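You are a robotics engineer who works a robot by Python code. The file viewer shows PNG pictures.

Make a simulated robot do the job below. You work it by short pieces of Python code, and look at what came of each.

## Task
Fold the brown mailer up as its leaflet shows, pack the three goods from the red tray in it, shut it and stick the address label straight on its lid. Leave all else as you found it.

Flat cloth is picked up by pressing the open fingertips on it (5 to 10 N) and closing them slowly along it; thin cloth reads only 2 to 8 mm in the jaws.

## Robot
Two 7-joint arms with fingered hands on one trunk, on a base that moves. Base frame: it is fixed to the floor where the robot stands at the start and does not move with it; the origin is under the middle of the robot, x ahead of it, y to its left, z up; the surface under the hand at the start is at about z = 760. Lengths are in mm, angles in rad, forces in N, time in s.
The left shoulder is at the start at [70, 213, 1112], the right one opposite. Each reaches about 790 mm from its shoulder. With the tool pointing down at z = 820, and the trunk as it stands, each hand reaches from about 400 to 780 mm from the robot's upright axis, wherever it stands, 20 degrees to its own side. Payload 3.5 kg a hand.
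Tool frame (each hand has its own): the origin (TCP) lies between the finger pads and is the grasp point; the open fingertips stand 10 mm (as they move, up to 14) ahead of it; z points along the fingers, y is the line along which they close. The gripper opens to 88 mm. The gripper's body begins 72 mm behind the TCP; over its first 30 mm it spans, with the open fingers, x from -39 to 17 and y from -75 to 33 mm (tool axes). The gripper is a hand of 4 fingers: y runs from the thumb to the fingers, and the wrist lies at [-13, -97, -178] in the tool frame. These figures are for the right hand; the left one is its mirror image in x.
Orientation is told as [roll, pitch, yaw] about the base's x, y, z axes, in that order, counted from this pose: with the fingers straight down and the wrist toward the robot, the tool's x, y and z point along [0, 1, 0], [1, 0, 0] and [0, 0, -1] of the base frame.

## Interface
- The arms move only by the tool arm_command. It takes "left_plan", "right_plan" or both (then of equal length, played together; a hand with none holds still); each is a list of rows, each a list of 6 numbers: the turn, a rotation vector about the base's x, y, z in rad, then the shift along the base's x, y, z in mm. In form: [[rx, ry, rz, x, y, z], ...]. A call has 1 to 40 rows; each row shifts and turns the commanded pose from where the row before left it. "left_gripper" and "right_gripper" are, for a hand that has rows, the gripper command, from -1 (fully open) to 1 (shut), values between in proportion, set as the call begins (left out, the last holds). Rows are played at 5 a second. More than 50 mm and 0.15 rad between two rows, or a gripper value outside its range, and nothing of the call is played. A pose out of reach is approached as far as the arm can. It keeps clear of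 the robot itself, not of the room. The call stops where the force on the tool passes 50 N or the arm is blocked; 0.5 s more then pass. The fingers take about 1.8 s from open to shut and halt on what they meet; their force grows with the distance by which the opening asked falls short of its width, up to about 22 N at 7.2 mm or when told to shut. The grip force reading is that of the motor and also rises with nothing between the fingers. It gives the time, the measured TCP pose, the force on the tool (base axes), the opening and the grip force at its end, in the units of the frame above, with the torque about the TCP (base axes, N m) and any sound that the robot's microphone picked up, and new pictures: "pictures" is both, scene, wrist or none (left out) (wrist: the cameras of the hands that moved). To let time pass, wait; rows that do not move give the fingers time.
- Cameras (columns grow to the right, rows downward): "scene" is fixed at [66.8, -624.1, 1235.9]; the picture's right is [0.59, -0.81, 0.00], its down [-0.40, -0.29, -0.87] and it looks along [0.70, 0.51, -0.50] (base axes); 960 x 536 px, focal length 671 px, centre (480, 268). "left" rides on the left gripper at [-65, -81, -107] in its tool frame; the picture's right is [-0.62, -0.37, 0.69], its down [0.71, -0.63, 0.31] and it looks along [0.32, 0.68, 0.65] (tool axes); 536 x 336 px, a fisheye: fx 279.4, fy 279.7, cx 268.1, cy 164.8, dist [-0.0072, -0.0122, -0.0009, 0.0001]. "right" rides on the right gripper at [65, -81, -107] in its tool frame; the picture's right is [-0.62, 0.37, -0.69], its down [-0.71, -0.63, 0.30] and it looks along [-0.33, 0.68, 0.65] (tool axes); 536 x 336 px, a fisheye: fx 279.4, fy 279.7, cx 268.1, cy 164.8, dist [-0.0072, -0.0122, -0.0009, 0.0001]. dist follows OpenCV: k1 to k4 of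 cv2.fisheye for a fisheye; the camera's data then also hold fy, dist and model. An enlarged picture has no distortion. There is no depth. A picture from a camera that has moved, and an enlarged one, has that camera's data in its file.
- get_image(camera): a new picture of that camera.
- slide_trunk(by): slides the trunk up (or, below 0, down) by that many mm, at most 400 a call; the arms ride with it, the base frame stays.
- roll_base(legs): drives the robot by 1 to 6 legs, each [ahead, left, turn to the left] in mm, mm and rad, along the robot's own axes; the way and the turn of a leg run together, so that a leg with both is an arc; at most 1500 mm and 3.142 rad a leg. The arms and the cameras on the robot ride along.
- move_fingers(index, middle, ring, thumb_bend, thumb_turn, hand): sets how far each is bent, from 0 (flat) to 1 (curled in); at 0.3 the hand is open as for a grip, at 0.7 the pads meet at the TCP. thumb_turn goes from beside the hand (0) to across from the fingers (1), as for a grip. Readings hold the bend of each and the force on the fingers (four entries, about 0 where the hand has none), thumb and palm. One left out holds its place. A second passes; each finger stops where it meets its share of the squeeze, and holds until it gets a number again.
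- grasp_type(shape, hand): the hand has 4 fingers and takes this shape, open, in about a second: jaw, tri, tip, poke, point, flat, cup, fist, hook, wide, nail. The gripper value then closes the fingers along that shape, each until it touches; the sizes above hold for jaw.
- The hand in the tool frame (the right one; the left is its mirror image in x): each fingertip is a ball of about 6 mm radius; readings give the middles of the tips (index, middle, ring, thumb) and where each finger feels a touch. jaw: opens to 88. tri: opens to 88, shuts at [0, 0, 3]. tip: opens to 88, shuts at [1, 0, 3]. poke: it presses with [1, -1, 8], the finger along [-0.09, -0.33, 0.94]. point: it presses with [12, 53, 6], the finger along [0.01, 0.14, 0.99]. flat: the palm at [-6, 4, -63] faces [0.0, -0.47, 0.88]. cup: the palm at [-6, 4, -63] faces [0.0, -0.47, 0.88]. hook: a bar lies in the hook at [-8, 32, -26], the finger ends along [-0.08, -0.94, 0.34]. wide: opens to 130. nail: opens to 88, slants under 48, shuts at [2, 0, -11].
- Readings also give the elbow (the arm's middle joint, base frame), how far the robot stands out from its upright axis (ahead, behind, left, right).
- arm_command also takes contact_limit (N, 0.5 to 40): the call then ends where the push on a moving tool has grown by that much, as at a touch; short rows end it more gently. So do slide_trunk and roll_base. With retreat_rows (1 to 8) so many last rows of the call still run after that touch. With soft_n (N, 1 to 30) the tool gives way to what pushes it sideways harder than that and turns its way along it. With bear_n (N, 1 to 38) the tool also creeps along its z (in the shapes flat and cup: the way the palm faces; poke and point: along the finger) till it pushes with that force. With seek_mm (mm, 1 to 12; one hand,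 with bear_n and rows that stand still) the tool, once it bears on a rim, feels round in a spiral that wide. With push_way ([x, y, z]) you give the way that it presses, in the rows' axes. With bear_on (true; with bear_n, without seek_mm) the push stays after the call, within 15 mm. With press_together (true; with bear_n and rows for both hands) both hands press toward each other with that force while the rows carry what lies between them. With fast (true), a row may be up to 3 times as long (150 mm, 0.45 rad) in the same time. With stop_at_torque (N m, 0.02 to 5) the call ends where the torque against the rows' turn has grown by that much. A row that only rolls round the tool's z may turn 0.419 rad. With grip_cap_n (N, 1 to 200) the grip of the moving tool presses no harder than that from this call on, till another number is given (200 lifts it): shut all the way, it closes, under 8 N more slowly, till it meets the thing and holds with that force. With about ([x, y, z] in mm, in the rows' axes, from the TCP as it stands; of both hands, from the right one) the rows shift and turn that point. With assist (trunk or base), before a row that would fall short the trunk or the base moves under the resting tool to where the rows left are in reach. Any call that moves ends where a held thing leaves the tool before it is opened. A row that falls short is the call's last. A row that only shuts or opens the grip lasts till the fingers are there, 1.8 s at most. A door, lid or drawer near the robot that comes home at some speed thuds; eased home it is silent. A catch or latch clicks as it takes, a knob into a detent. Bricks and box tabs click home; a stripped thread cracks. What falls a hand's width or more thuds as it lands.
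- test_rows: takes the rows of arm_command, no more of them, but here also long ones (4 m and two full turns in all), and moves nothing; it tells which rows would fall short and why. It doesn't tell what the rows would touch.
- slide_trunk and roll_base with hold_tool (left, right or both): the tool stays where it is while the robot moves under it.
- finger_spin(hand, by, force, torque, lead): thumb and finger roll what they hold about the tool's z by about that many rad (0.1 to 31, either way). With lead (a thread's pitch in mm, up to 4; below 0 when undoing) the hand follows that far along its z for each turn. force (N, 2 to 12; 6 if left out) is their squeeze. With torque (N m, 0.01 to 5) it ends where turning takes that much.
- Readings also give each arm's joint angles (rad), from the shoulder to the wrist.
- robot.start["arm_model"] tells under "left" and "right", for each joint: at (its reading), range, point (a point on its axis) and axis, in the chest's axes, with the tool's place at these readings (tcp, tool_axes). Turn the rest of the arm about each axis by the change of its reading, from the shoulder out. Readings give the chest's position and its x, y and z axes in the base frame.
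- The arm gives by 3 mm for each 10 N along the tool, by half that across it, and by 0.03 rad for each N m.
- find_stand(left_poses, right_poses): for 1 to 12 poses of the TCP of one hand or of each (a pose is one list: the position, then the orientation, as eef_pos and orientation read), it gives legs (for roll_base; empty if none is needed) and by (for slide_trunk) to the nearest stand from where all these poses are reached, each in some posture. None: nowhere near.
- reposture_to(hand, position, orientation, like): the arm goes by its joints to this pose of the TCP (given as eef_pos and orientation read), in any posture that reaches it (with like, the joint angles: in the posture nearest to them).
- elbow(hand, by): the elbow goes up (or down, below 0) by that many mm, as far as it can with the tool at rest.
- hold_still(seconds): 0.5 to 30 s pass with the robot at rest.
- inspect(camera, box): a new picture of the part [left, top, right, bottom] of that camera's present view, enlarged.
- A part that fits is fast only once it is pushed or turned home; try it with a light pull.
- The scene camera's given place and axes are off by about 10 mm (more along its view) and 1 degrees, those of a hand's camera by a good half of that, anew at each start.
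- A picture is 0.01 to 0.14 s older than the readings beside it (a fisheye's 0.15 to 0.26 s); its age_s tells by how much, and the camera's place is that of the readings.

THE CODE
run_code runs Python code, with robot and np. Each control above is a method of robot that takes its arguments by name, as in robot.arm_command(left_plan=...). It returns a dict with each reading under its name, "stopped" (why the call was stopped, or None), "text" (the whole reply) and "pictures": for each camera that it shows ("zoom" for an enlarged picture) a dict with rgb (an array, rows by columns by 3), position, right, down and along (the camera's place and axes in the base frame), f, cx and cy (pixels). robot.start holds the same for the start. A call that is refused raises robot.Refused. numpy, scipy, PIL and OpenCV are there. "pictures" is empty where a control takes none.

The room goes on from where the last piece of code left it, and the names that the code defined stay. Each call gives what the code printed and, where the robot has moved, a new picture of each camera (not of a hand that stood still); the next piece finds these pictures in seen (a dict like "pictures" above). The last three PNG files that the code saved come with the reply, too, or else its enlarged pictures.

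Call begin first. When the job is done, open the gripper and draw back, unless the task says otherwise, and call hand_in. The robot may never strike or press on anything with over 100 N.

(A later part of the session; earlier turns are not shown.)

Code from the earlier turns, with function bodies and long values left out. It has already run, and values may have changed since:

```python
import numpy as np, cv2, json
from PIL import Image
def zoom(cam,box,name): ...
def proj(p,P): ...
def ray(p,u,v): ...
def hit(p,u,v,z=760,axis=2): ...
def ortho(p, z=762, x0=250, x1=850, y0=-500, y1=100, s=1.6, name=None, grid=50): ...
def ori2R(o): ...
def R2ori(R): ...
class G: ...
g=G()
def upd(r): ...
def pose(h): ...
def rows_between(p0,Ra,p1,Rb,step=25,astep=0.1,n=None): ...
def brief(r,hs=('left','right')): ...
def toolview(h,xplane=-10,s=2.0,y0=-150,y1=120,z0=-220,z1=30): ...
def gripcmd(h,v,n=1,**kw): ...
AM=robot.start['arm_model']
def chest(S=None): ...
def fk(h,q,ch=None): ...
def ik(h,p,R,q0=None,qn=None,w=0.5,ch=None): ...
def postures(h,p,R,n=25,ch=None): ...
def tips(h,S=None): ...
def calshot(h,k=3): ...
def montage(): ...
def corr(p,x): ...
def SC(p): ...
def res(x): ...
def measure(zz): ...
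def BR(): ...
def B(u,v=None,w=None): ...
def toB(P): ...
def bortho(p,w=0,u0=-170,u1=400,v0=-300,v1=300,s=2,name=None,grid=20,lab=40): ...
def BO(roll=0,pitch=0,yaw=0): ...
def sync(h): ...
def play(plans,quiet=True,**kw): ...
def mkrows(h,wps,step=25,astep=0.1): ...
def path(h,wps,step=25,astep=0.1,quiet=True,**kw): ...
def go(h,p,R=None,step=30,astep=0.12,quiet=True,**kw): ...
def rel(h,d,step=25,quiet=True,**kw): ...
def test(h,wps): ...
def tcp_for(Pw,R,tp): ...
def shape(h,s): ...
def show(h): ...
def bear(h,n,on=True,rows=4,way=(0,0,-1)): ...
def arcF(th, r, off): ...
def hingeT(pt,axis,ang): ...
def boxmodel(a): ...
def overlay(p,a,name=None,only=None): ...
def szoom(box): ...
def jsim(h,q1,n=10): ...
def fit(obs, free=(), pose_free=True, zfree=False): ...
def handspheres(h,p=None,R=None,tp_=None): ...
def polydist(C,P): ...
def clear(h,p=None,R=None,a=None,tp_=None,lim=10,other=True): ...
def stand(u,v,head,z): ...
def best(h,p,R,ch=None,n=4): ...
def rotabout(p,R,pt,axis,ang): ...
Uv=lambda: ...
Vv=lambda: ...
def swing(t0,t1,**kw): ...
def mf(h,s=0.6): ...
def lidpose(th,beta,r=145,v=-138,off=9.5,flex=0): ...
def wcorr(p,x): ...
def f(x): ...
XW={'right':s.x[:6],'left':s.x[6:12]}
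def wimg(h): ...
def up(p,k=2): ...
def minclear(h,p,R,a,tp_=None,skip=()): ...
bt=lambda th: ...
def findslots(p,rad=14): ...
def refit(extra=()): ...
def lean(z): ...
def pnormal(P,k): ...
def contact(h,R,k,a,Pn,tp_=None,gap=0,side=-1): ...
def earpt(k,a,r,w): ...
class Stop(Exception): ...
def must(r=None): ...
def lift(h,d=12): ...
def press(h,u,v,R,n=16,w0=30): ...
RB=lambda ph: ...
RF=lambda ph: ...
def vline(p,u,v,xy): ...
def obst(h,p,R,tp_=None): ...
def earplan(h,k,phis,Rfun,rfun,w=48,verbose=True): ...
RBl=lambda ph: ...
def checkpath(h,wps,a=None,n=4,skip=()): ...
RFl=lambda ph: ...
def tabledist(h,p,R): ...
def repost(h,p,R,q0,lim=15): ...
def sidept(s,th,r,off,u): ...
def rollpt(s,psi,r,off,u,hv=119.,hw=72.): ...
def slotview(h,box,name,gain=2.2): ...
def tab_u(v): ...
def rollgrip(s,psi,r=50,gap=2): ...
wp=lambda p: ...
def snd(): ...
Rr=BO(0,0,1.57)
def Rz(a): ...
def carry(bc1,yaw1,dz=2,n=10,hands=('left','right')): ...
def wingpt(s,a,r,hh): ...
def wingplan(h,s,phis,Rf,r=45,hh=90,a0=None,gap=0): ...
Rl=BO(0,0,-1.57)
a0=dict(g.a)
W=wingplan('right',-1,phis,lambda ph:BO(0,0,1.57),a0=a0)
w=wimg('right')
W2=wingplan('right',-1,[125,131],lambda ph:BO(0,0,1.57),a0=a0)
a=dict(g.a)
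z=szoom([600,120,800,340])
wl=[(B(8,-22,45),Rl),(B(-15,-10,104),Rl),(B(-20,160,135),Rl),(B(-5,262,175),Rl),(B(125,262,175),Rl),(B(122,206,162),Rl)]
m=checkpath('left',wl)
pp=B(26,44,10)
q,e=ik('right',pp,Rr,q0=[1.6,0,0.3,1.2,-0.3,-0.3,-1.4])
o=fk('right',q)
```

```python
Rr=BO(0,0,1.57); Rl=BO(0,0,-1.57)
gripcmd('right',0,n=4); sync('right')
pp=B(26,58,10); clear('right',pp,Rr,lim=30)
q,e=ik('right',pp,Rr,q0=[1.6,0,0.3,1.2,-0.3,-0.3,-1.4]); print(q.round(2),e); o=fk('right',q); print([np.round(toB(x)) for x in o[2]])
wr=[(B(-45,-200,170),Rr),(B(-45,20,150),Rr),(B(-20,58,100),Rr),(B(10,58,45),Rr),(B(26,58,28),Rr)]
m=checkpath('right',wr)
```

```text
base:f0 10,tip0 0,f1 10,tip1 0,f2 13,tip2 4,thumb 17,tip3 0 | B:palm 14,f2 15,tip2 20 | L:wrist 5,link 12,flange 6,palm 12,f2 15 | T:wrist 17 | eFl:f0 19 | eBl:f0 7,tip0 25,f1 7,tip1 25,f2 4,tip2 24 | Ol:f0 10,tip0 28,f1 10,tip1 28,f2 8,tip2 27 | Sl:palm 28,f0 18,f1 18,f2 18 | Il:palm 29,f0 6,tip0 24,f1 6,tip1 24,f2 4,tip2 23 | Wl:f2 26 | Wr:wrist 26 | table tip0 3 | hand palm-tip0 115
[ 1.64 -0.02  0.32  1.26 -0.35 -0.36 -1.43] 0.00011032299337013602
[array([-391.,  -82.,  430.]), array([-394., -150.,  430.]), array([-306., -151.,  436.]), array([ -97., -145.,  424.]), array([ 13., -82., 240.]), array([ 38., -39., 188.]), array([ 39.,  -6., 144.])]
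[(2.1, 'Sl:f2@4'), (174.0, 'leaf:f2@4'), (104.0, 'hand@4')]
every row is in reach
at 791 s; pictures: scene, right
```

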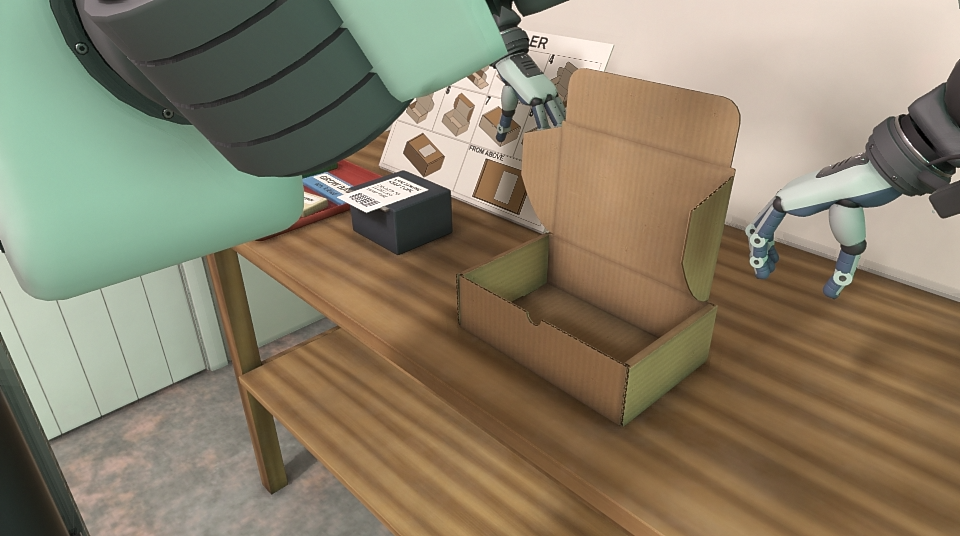

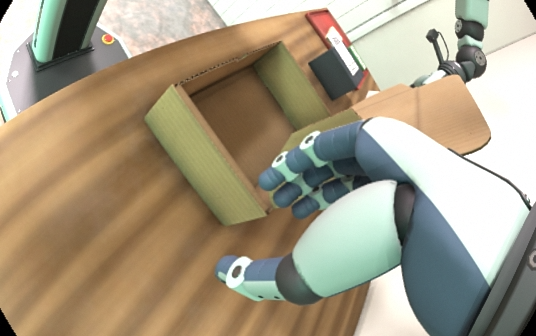

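```python
wr=[(B(-45,-200,170),Rr),(B(-45,20,150),Rr),(B(-20,51,100),Rr),(B(10,51,45),Rr),(B(26,51,28),Rr)]
path('right',wr[:3],step=28); must(); path('right',wr[3:],step=12,contact_limit=6); must(); show('right')
go('right',B(26,51,11.5),step=6); bear('right',20,rows=8)
a0=dict(g.a); a0['L']=g.a['L']+3
phis=[0,15,30,45,60,75,90,100,110,120,125,131]
W=wingplan('left',1,phis,lambda ph:BO(0,0,-1.57),a0=a0)
for ph,w in list(zip(phis,W))[:5]:
    path('left',[w],step=5,contact_limit=6); print(ph,g.S['stopped']); show('left')
    if not g.ok: break
show('right')
a=dict(a0); a['Wl']=ph
w=wimg('left'); overlay(w,a,'ov2.png')
```

```text
r tcp [26.5, 51.3, 27.5] tips [[21.7, 79.6, 24.0], [36.4, 79.3, 24.2], [50.0, 80.2, 27.8], [26.3, 22.7, 24.4]] F [1.0, 0.0, 0.0] ff [0.0, 0.0, 0.0, 0.0, 0.0, 0.0] w 43.9 q [1.69, 0.07, 0.44, 1.34, -0.21, -0.37, -1.54]
r tcp [25.7, 50.9, 9.2] tips [[20.2, 77.6, 6.8], [35.5, 78.9, 6.2], [49.2, 79.8, 9.8], [26.2, 19.9, 6.7]] F [-2.7, -2.3, 21.9] ff [6.7, 4.8, 0.0, 0.0, 10.2, 0.0] w 44.3 q [1.62, 0.05, 0.44, 1.27, -0.22, -0.38, -1.55]
0 [100. 206. 165.] f0 (np.float64(34.2), 'L:f0') (109, 'dispTop:tip3') 0.76
15 [ 88. 208. 165.] f0 (np.float64(34.6), 'L:f0') (107, 'dispTop:tip3') 0.77
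30 [ 76. 207. 166.] f0 (np.float64(34.1), 'L:f1') (108, 'dispTop:tip3') 0.78
45 [ 64. 203. 166.] f0 (np.float64(29.2), 'L:f2') (111, 'dispTop:tip3') 0.77
60 [ 50. 197. 166.] f0 (np.float64(23.4), 'L:f2') (115, 'dispTop:tip3') 0.77
75 [ 35. 186. 167.] f0 (np.float64(20.2), 'L:f2') (122, 'dispTop:tip3') 0.76
90 [ 25. 174. 167.] f2 (np.float64(23.4), 'L:f2') (131, 'dispTop:tip3') 0.75
100 [ 20. 167. 167.] f2 (np.float64(27.8), 'L:f2') (136, 'dispTop:tip3') 0.74
110 [ 16. 159. 166.] f2 (np.float64(30.9), 'L:f2') (141, 'dispTop:tip3') 0.73
120 [ 14. 150. 165.] f2 (np.float64(32.2), 'L:f2') (148, 'dispTop:tip3') 0.72
125 [ 13. 145. 165.] f2 (np.float64(32.2), 'L:f2') (151, 'dispTop:tip3') 0.71
131 [ 14. 140. 165.] f2 (np.float64(31.0), 'T:f2') (156, 'dispTop:tip3') 0.7
0 None
l tcp [99.5, 206.5, 164.1] tips [[94.1, 157.5, 161.8], [109.2, 156.4, 160.9], [122.1, 156.7, 163.7], [99.1, 257.7, 163.4]] F [0.6, -0.5, -0.1] ff [0.1, 0.0, 0.0, 0.1, 0.1, 0.1] w 84.4 q [2.0, 0.32, 0.18, 1.3, -0.47, -0.76, -1.42]
15 None
l tcp [87.6, 209.5, 165.1] tips [[81.5, 159.5, 162.5], [97.4, 159.4, 161.9], [110.3, 159.8, 164.7], [86.9, 260.7, 164.4]] F [0.1, -0.3, 0.1] ff [0.6, 0.0, 0.0, 0.1, 0.0, 0.0] w 85.7 q [2.04, 0.33, 0.16, 1.37, -0.48, -0.72, -1.44]
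30 None
l tcp [75.4, 207.4, 164.3] tips [[70.0, 160.5, 161.7], [85.3, 157.4, 161.1], [98.2, 157.7, 163.9], [74.8, 258.6, 163.6]] F [2.2, 0.3, -0.4] ff [1.9, 0.0, 0.0, 0.0, 0.1, 0.1] w 84.6 q [2.07, 0.32, 0.14, 1.44, -0.47, -0.68, -1.45]
45 None
l tcp [64.5, 203.7, 165.3] tips [[62.1, 154.9, 162.8], [74.5, 153.6, 162.1], [87.4, 154.0, 165.0], [63.6, 254.8, 164.6]] F [2.3, 0.6, -0.8] ff [3.4, 0.0, 0.0, 0.0, 0.0, 0.0] w 85.0 q [2.11, 0.32, 0.12, 1.52, -0.47, -0.64, -1.46]
60 None
l tcp [50.7, 199.4, 165.7] tips [[45.0, 147.7, 163.9], [60.7, 149.4, 162.5], [73.6, 149.7, 165.4], [50.0, 250.6, 165.0]] F [3.1, 1.3, -0.4] ff [2.7, 0.0, 0.0, 0.1, 0.0, 0.0] w 83.0 q [2.14, 0.33, 0.13, 1.6, -0.43, -0.6, -1.49]
r tcp [27.8, 53.6, 8.9] tips [[22.1, 81.5, 5.7], [36.7, 81.7, 5.8], [51.2, 82.6, 9.5], [27.6, 24.5, 5.5]] F [0.0, 2.8, 20.7] ff [0.1, 5.5, 0.0, 0.0, 14.6, 0.0] w 44.8 q [1.62, 0.05, 0.44, 1.27, -0.22, -0.38, -1.55]
at 809 s; pictures: scene, right, left, ov2.png
```

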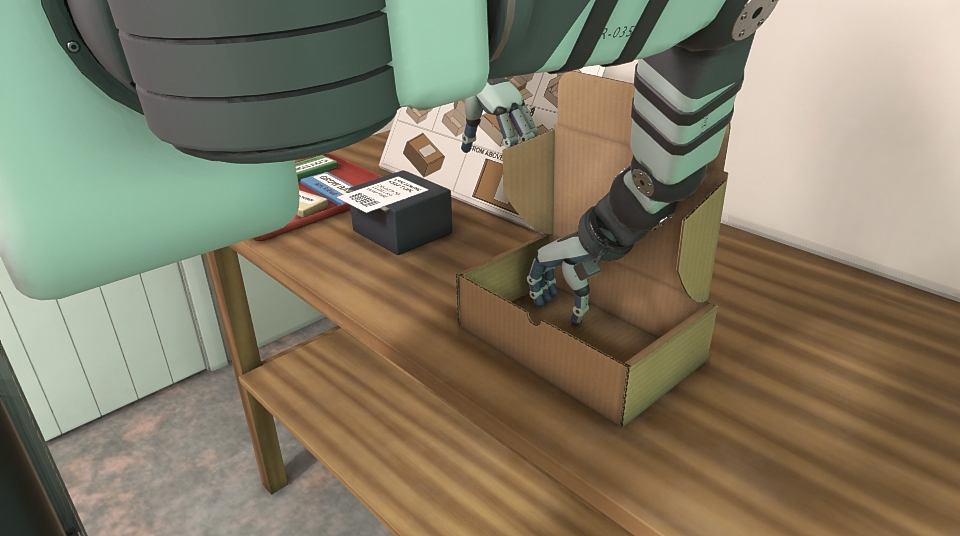

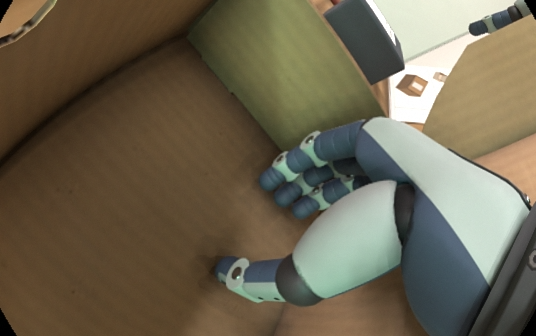

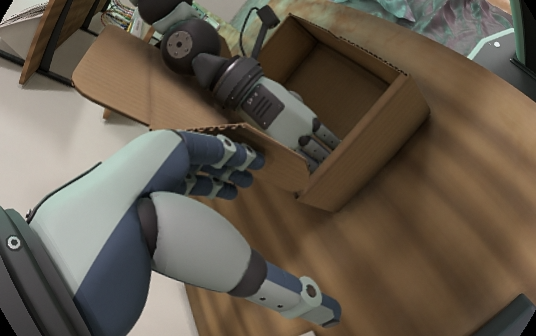

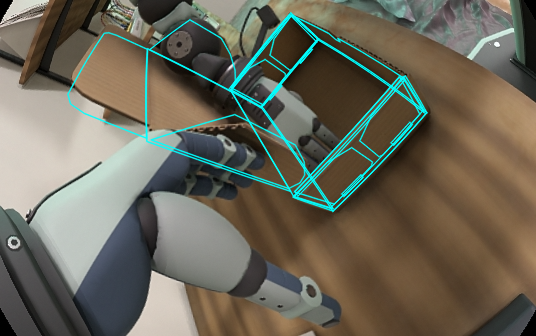

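```python
for ph,w in list(zip(phis,W))[5:]:
    path('left',[w],step=5,contact_limit=6); print(ph,g.S['stopped']); 
    if not g.ok: break
show('left'); print(mf('left',3))
z1=szoom([460,90,660,310]); a=dict(g.a); a['Wl']=125; overlay(z1,a,'ov1.png')
path('left',[W[8],W[6],(B(30,215,167),Rl)],step=10); show('left'); mf('left',1)
a=dict(g.a); a['Wl']=91
z=szoom([460,90,660,310]); overlay(z,a,'ov.png')
w=wimg('left'); overlay(w,a,'ov2.png')
```

```text
75 None
90 None
100 None
110 None
120 None
125 None
131 None
l tcp [13.8, 139.6, 162.3] tips [[8.5, 88.9, 160.0], [22.4, 89.5, 159.5], [35.3, 88.3, 162.2], [13.4, 191.0, 161.1]] F [-0.6, 1.5, 0.0] ff [0.0, 0.0, 1.8, 0.0, 0.0, 0.0] w 84.1 q [2.18, 0.23, 0.19, 1.76, -0.4, -0.42, -1.44]
[-0.72  1.48  0.37]
l tcp [29.6, 216.3, 167.1] tips [[24.3, 165.6, 164.6], [38.2, 166.2, 164.2], [53.4, 165.3, 167.8], [29.2, 267.7, 166.0]] F [-0.1, -0.2, 0.6] ff [0.1, 0.0, 0.1, 0.0, 0.0, 0.1] w 84.1 q [2.19, 0.35, 0.07, 1.68, -0.45, -0.57, -1.54]
at 822 s; pictures: scene, left, ov1.png, ov.png, ov2.png
```

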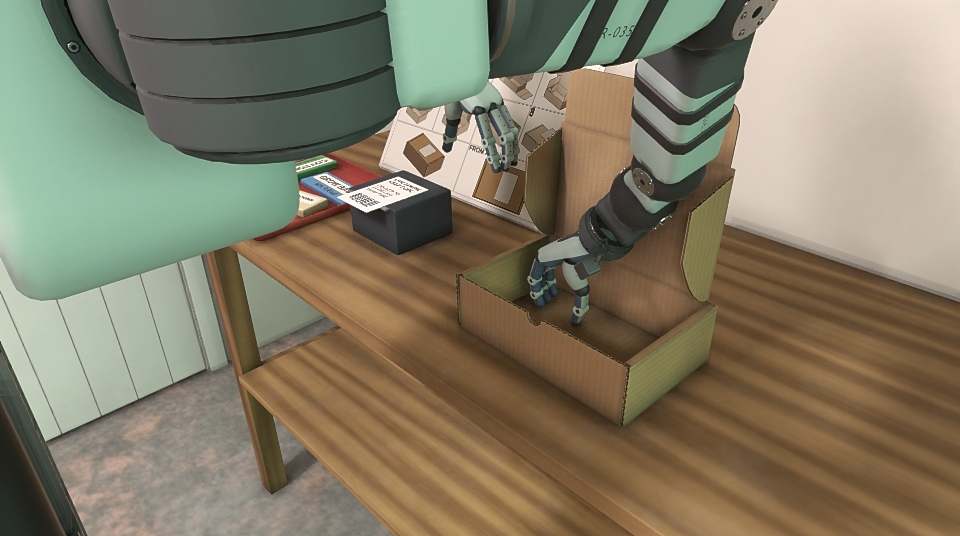

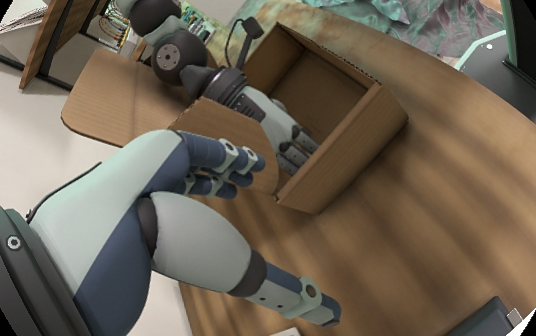

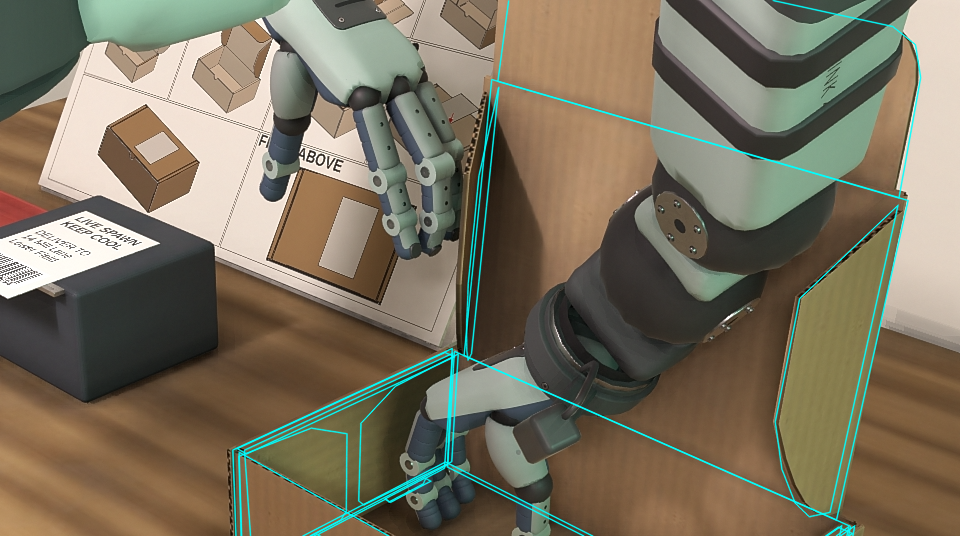

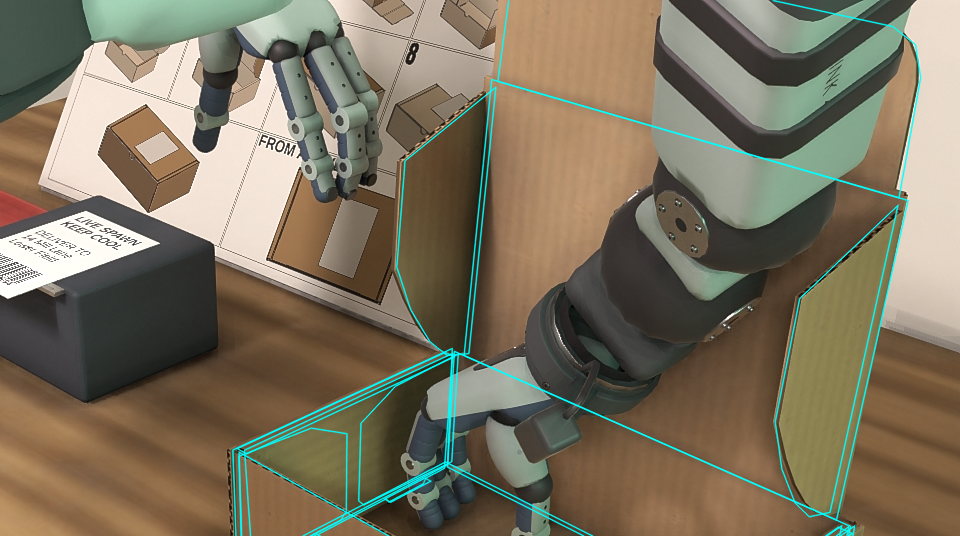

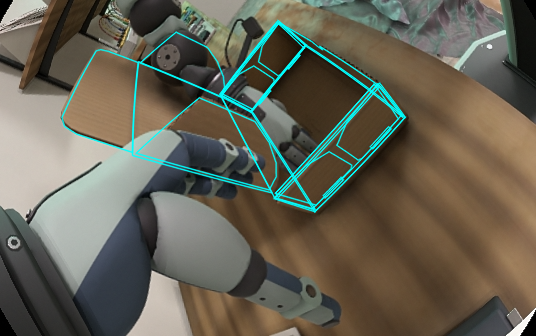

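```python
g.a['Wl']=91
lift('right',14)
wr=[(B(10,51,45),Rr),(B(-20,48,100),Rr),(B(-50,20,170),Rr),(B(-60,-200,230),Rr),(B(-40,-290,260),Rr)]
m=checkpath('right',wr)
if m>4: path('right',wr,step=28); must(); show('right')
R0=ori2R([0,0,0])
wl=[(np.array([700,-60,1010.]),ori2R([0,0,-1.3])),(np.array([690,200,1010.]),ori2R([0,0,0.0]))]
m=checkpath('left',wl)
if m>20: path('left',wl,step=30); show('left')
pA=wimg('left')
```

```text
[(9.6, 'Sl:f2@0'), (180.0, 'leaf:f2@0'), (66.0, 'hand@1')]
every row is in reach
r tcp [-41.0, -288.3, 259.2] tips [[-46.3, -260.8, 255.7], [-31.5, -260.1, 255.3], [-17.4, -259.5, 259.6], [-40.7, -317.5, 255.7]] F [0.2, -0.2, 0.2] ff [0.0, 0.0, 0.1, 0.1, 0.0, 0.0] w 43.5 q [2.62, 0.68, -0.2, 1.68, -0.21, -1.06, -1.92]
[(64.4, 'Wl:f0@0'), (117.0, 'dispTop:tip3@0'), (409.0, 'hand@0')]
every row is in reach
l tcp [-77.3, 529.0, 246.9] tips [[-26.5, 534.1, 244.6], [-30.0, 547.6, 244.0], [-32.2, 562.7, 247.6], [-127.5, 518.1, 245.7]] F [-0.3, -0.5, -0.1] ff [0.0, 0.0, 0.0, 0.0, 0.0, 0.1] w 84.1 q [2.68, 0.33, -1.04, 2.18, -0.66, 0.08, -0.62]
at 832 s; pictures: scene, right, left
```

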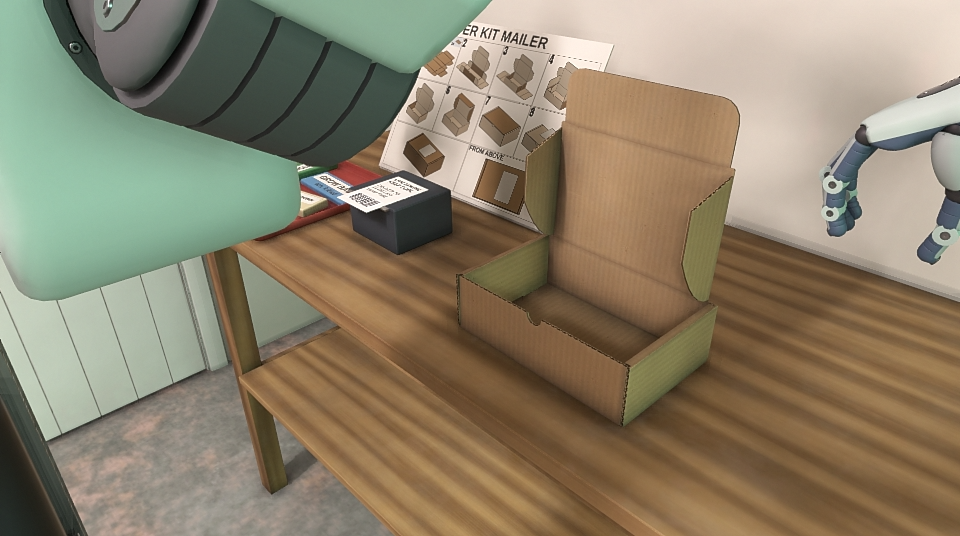

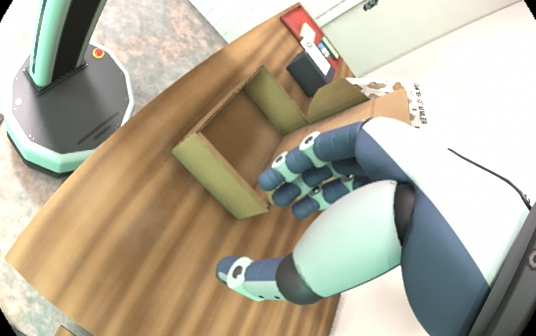

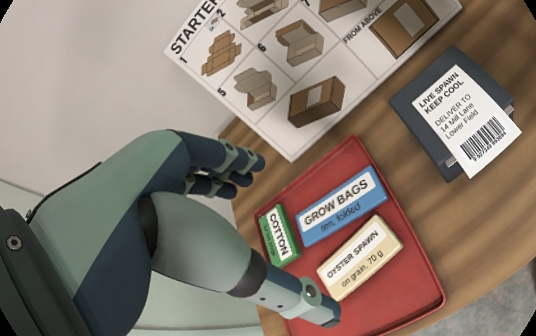

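```python
def wzoom(h,box): return wcorr(robot.inspect(camera=h,box=box)['pictures']['zoom'],XW[h])
zA=wzoom('left',[240,120,460,336]); Image.fromarray(zA['rgb']).save('zA.png')
wl=[(np.array([730,350,930.]),ori2R([0,0,0.0]))]
m=checkpath('left',wl)
path('left',wl,step=30); show('left'); mf('left',0.5)
pB=wimg('left')
Image.fromarray(up(pB,2)['rgb']).save('pB.png')
```

```text
[(99.0, '@0'), (200.0, 'dispTop:tip0@0'), (711.0, 'hand@0')]
every row is in reach
l tcp [-70.2, 685.8, 166.8] tips [[-19.5, 690.9, 164.4], [-22.9, 704.4, 163.8], [-25.2, 719.4, 167.4], [-120.5, 675.0, 165.7]] F [-0.1, -0.5, -1.0] ff [0.1, 0.1, 0.0, 0.1, 0.0, 0.0] w 84.1 q [2.46, 0.86, -0.98, 1.48, -0.7, -0.12, -0.63]
at 835 s; pictures: scene, left, zA.png, pB.png
```

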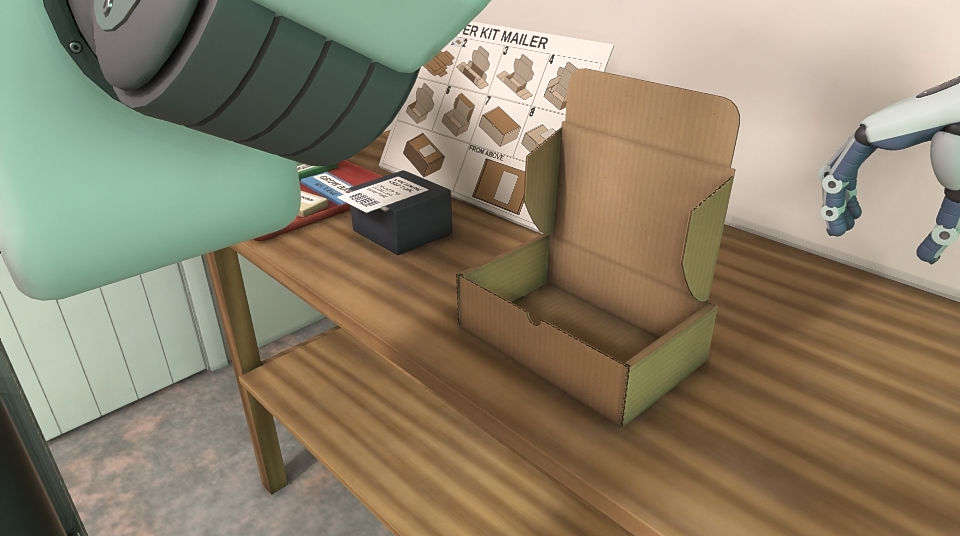

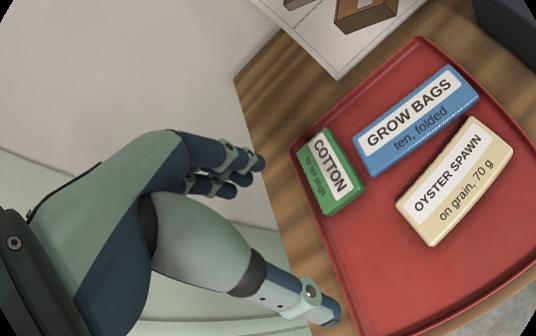

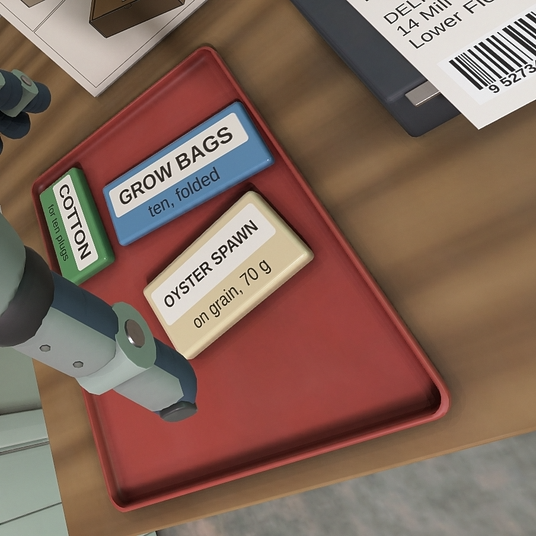

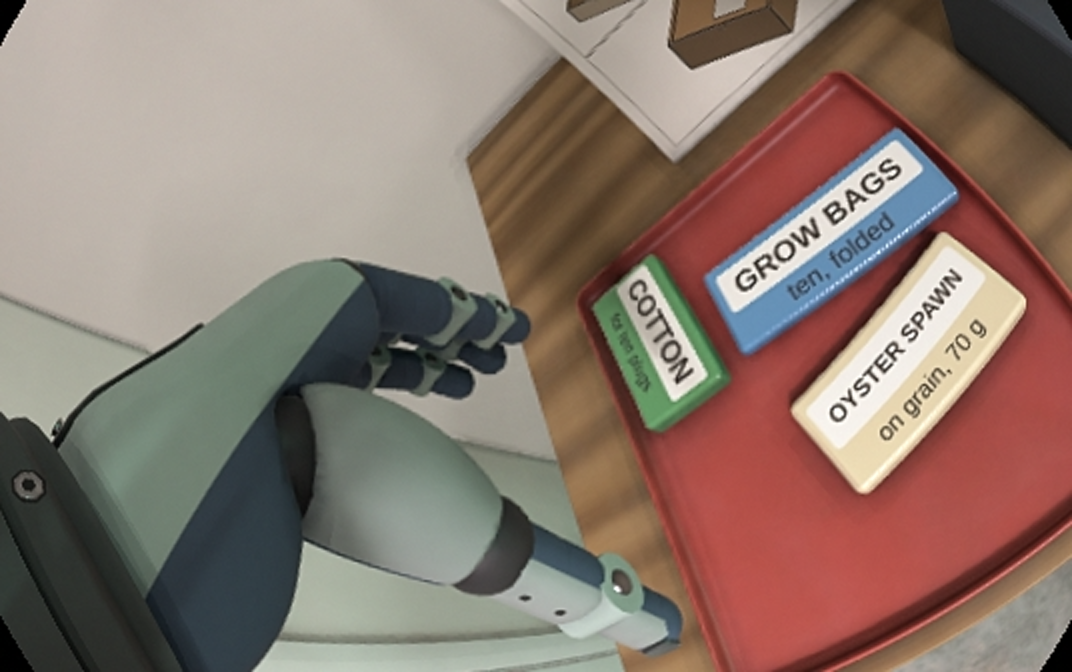

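```python
def gray(im): return cv2.cvtColor(im,cv2.COLOR_RGB2GRAY).astype(np.float32)
def sweep(p1,p2,c,half,zs=np.arange(765,805,1.0),s=2):
    best_=[]
    for z_ in zs:
        A=gray(ortho(p1,z_,c[0]-half[0],c[0]+half[0],c[1]-half[1],c[1]+half[1],s,grid=0))
        Bm=gray(ortho(p2,z_,c[0]-half[0]-5,c[0]+half[0]+5,c[1]-half[1]-5,c[1]+half[1]+5,s,grid=0))
        r=cv2.matchTemplate(cv2.GaussianBlur(Bm,(0,0),1),cv2.GaussianBlur(A,(0,0),1),cv2.TM_CCOEFF_NORMED)
        i,j=np.unravel_index(r.argmax(),r.shape); best_.append((z_,r.max(),(i-5*s)/s,(j-5*s)/s))
    b=np.array(best_); ok=b[:,1]>0.8*b[:,1].max(); k=np.argmin(np.hypot(b[:,2],b[:,3])+99*~ok); return b[k].round(2)
p2=up(pB,2)
for nm,uv,half in [('oy',(905,360),(20,35)),('gb',(830,235),(18,45)),('co',(655,340),(28,14))]:
    c=hit(p2,*uv,782); print(nm,c.round(),sweep(zA,pB,c,half))
a_=ortho(pB,782,620,920,130,470,2.2,grid=20); b_=ortho(zA,782,620,920,130,470,2.2,grid=20)
Image.fromarray(np.hstack([a_,b_])).save('o.png')
```

```text
oy [727. 258. 782.] [784.     0.93  -3.5    1.  ]
gb [802. 237. 782.] [782.     0.95  -3.5    0.  ]
co [840. 346. 782.] [792.     0.91  -4.5   -1.  ]
at 835 s; pictures: o.png
```

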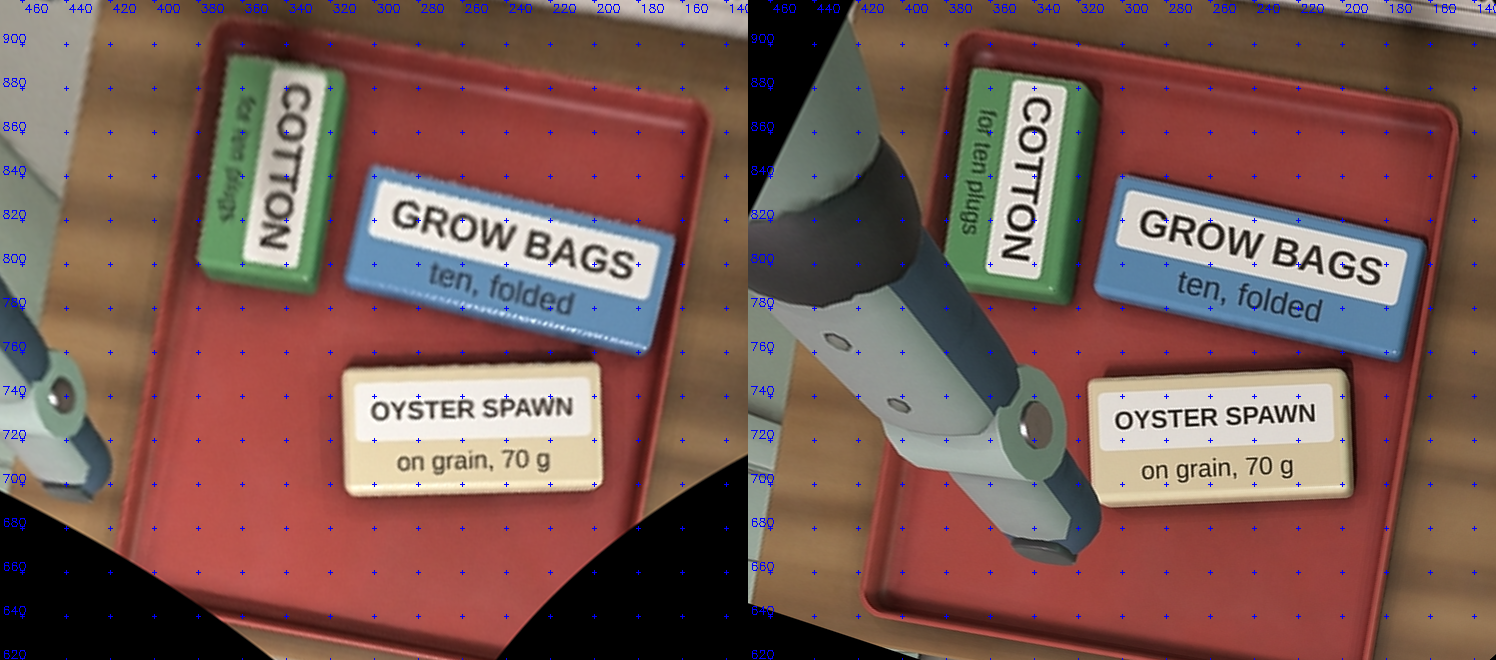

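```python
print(np.round(AM['left']['range'],2).tolist())
for nm,p,R in [('cot',[840,345,785],ori2R([0,0,-1.71])),('cot hi',[840,345,880],ori2R([0,0,-1.71])),('gb',[800,238,776],ori2R([0,0,-.236])),('oy',[724,256,778],ori2R([0,0,.03])),
               ('cotbox',B(0,-55,20),BO(0,0,-1.57)),('gbbox',B(12,25,14),BO(0,0,0)),('oybox',B(-22,25,14),BO(0,0,0))]:
    m,q=best('left',np.array(p,float),R); print(nm,round(m,2),q.round(2),obst('left',np.array(p,float),R)); 
    if 'box' in nm: clear('left',np.array(p,float),R,lim=20,other=False,tp_=[[-5,36,3],[9,36,3],[23,36,0],[0,-36,2]])
wl=[(np.array([800,345,900.]),ori2R([0,0,-0.9])),(np.array([840,345,860.]),ori2R([0,0,-1.71]))]
checkpath('left',wl)
```

```text
[[-1.15, 2.97], [-0.4, 2.57], [-2.57, 2.57], [0.03, 2.51], [-1.47, 1.47], [-2.01, 2.01], [-3.0, 3.0]]
cot -8.46 [ 1.16  0.92  0.75  0.2  -0.   -1.33 -2.47] (93, 'leaf:tip2')
cot hi -6.72 [ 1.4   0.96  0.57  0.2  -0.   -1.51 -2.4 ] (135, 'leaf:tip2')
gb 1.22 [ 1.52  1.29  0.75  1.26  0.07 -0.12 -1.37] (83, 'leaf:tip2')
oy 0.91 [ 2.04  1.06 -0.33  1.6  -0.38  0.25 -0.84] (98, 'label:cam')
cotbox 0.31 [ 1.57 -0.09  0.67  1.23  0.03 -0.27 -1.48] (258, 'leaf:wrist')
base:tip0 10,tip1 10,tip2 13,tip3 11 | eFr:f0 6,tip0 20,f1 11 | eBr:f0 11,f1 6,f2 4 | Or:f0 9,f1 9,f2 8 | Sr:f0 13,f1 13,f2 12 | Ir:f0 5,tip0 19,f1 5,tip1 19,f2 4,tip2 19 | table tip0 14
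gbbox 0.36 [ 1.43 -0.04  1.06  1.49  1.06  0.74  0.01] (200, 'leaf:f2')
base:f0 15,tip0 4,f1 15,tip1 4,f2 17,tip2 7,tip3 5 | B:f0 8,f1 8,f2 7 | L:f2 20 | table tip0 8
oybox 0.28 [ 1.41 -0.05  1.07  1.59  1.18  0.81  0.16] (221, 'leaf:f2')
base:f0 15,tip0 4,f1 15,tip1 4,f2 17,tip2 7,tip3 5 | F:thumb 12,tip3 11 | table tip0 8
[(99.0, '@0'), (125.0, 'leaf:tip2@1'), (844.0, 'hand@0')]
left hand would fall short: row 2 (row 2: the arm is stretched; short by 57.0 mm and 0.82 rad; no clear posture reaches the last pose from here; it does with the base 141.0 mm ahead and 141.0 to the left; with assist the robot looks for a place from which the rows are in reach)
at 835 s; pictures: scene
```

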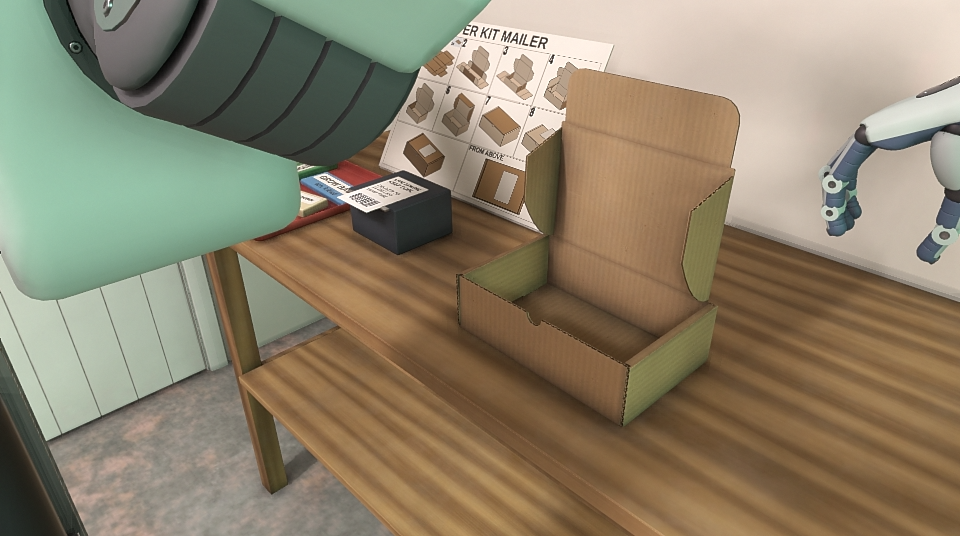

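```python
Rc=ori2R([0,0,1.43])
for z_ in (785,850,900):
    m,q=best('left',np.array([842,343,z_],float),Rc); print(round(m,2),q.round(2),obst('left',np.array([842,343,z_],float),Rc))
wl=[(np.array([800,345,900.]),ori2R([0,0,0.7])),(np.array([842,343,850.]),Rc)]
m=checkpath('left',wl); test('left',wl+[(np.array([842,343,783.]),Rc)])
```

```text
0.5 [ 1.37  0.57 -0.15  0.53  0.4  -0.56  0.91] (86, 'leaf:cam')
0.77 [ 1.68  0.6  -0.13  0.81  0.55 -0.45  0.74] (116, 'leaf:cam')
0.87 [ 1.86  0.59 -0.19  0.92  0.6  -0.45  0.67] (140, 'leaf:cam')
[(99.0, '@0'), (116.0, 'leaf:cam@1'), (795.0, 'hand@1')]
every row is in reach
every row is in reach
at 835 s; pictures: scene
```

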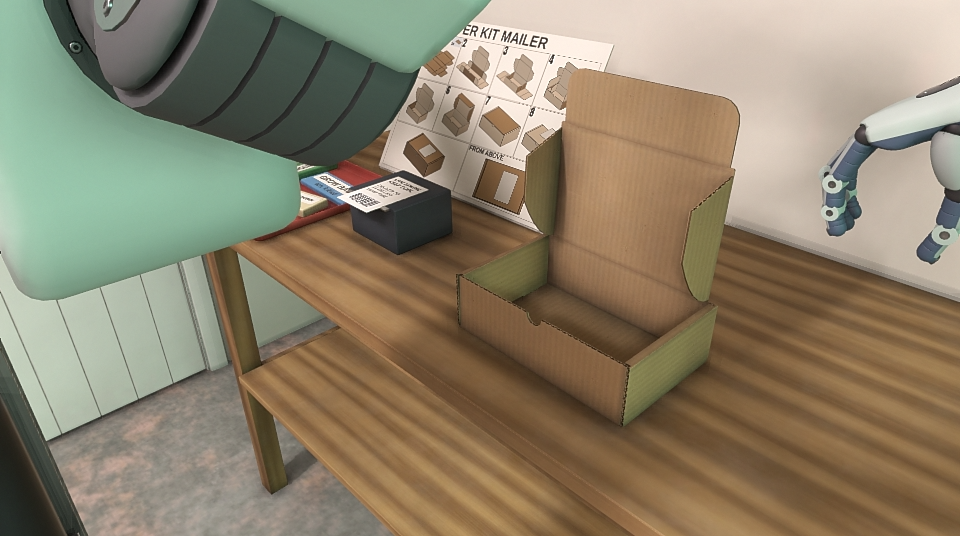

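```python
path('left',wl,step=30,astep=0.13,left_gripper=-0.4); must(); mf('left',0.5); print(pose('left')[0],R2ori(pose('left')[1]),tips('left').round(1),g.S['left_gripper_width'])
pC=wimg('left')
print(sweep(pB,pC,[832,345],(28,14)), sweep(zA,pC,[832,345],(28,14)))
o=[ortho(p,791,760,920,270,420,3.2,grid=20) for p in (pB,zA,pC)]
Image.fromarray(np.hstack(o)).save('o.png')
```

```text
[842.1 343.5 850. ] [-1.000e-03  0.000e+00  1.435e+00] [[852.1 378.2 846.7]
 [838.6 380.5 846.2]
 [823.7 382.9 850.3]
 [837.4 306.1 846.7]] 61.6
[7.74e+02 8.10e-01 5.00e-01 0.00e+00] [ 7.7e+02  6.0e-01 -1.5e+00  5.0e+00]
at 838 s; pictures: scene, left, o.png
```

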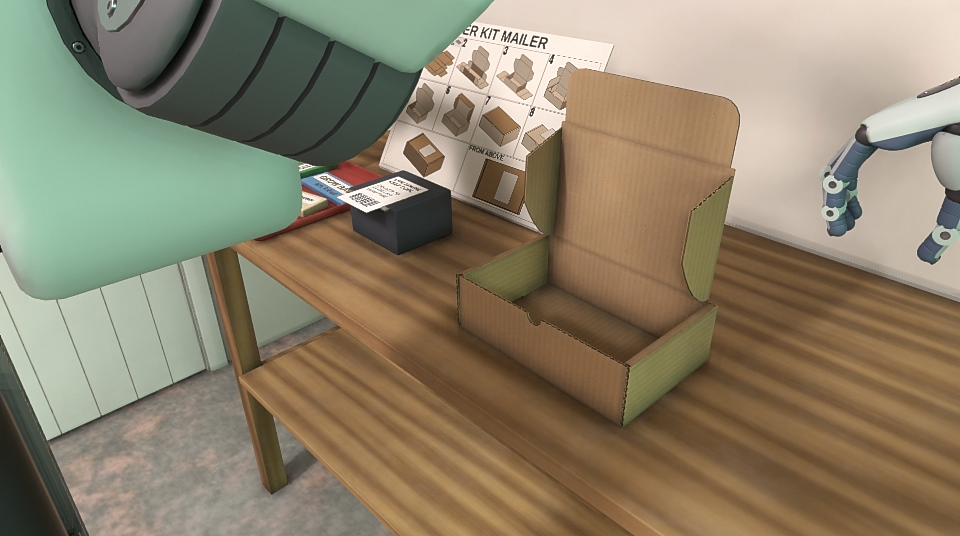

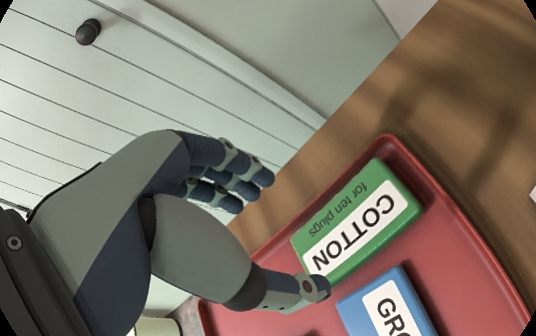

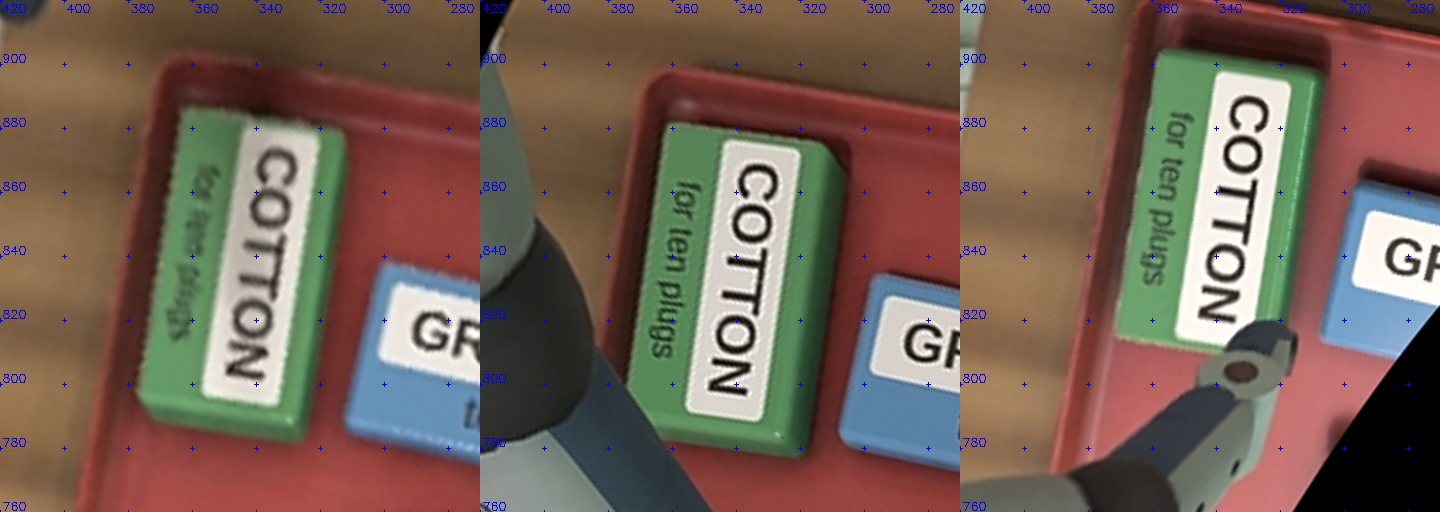

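```python
print(XW)
def raw(h,box=None):
    return robot.get_image(camera=h)['pictures'][h] if box is None else robot.inspect(camera=h,box=box)['pictures']['zoom']
go('left',np.array([800,290,850.])); mf('left',0.6); pD=wimg('left')
go('left',np.array([770,360,850.])); mf('left',0.6); pE=wimg('left')
for nm,(p1,p2_) in dict(CD=(pC,pD),CE=(pC,pE),DE=(pD,pE)).items():
    print(nm,sweep(p1,p2_,[850,338],(22,12),zs=np.arange(765,800,.5)))
o=[ortho(p,783,760,920,270,420,3.2,grid=20) for p in (pC,pD,pE)]
Image.fromarray(np.hstack(o)).save('o.png')
```

```text
{'right': array([-1.88034350e-03,  3.93334673e-03,  1.36516016e-03, -2.28150689e+00,
       -8.91044239e-01,  8.45254023e+00]), 'left': array([-4.55839177e-03, -1.99902856e-03, -2.87119589e-04,  3.07923730e-01,
       -5.26391787e+00,  8.28741657e-01])}
CD [779.     0.92   2.    -1.  ]
CE [ 7.765e+02  9.800e-01  0.000e+00 -5.000e-01]
DE [780.     0.94  -1.     0.  ]
at 842 s; pictures: scene, left, o.png
```

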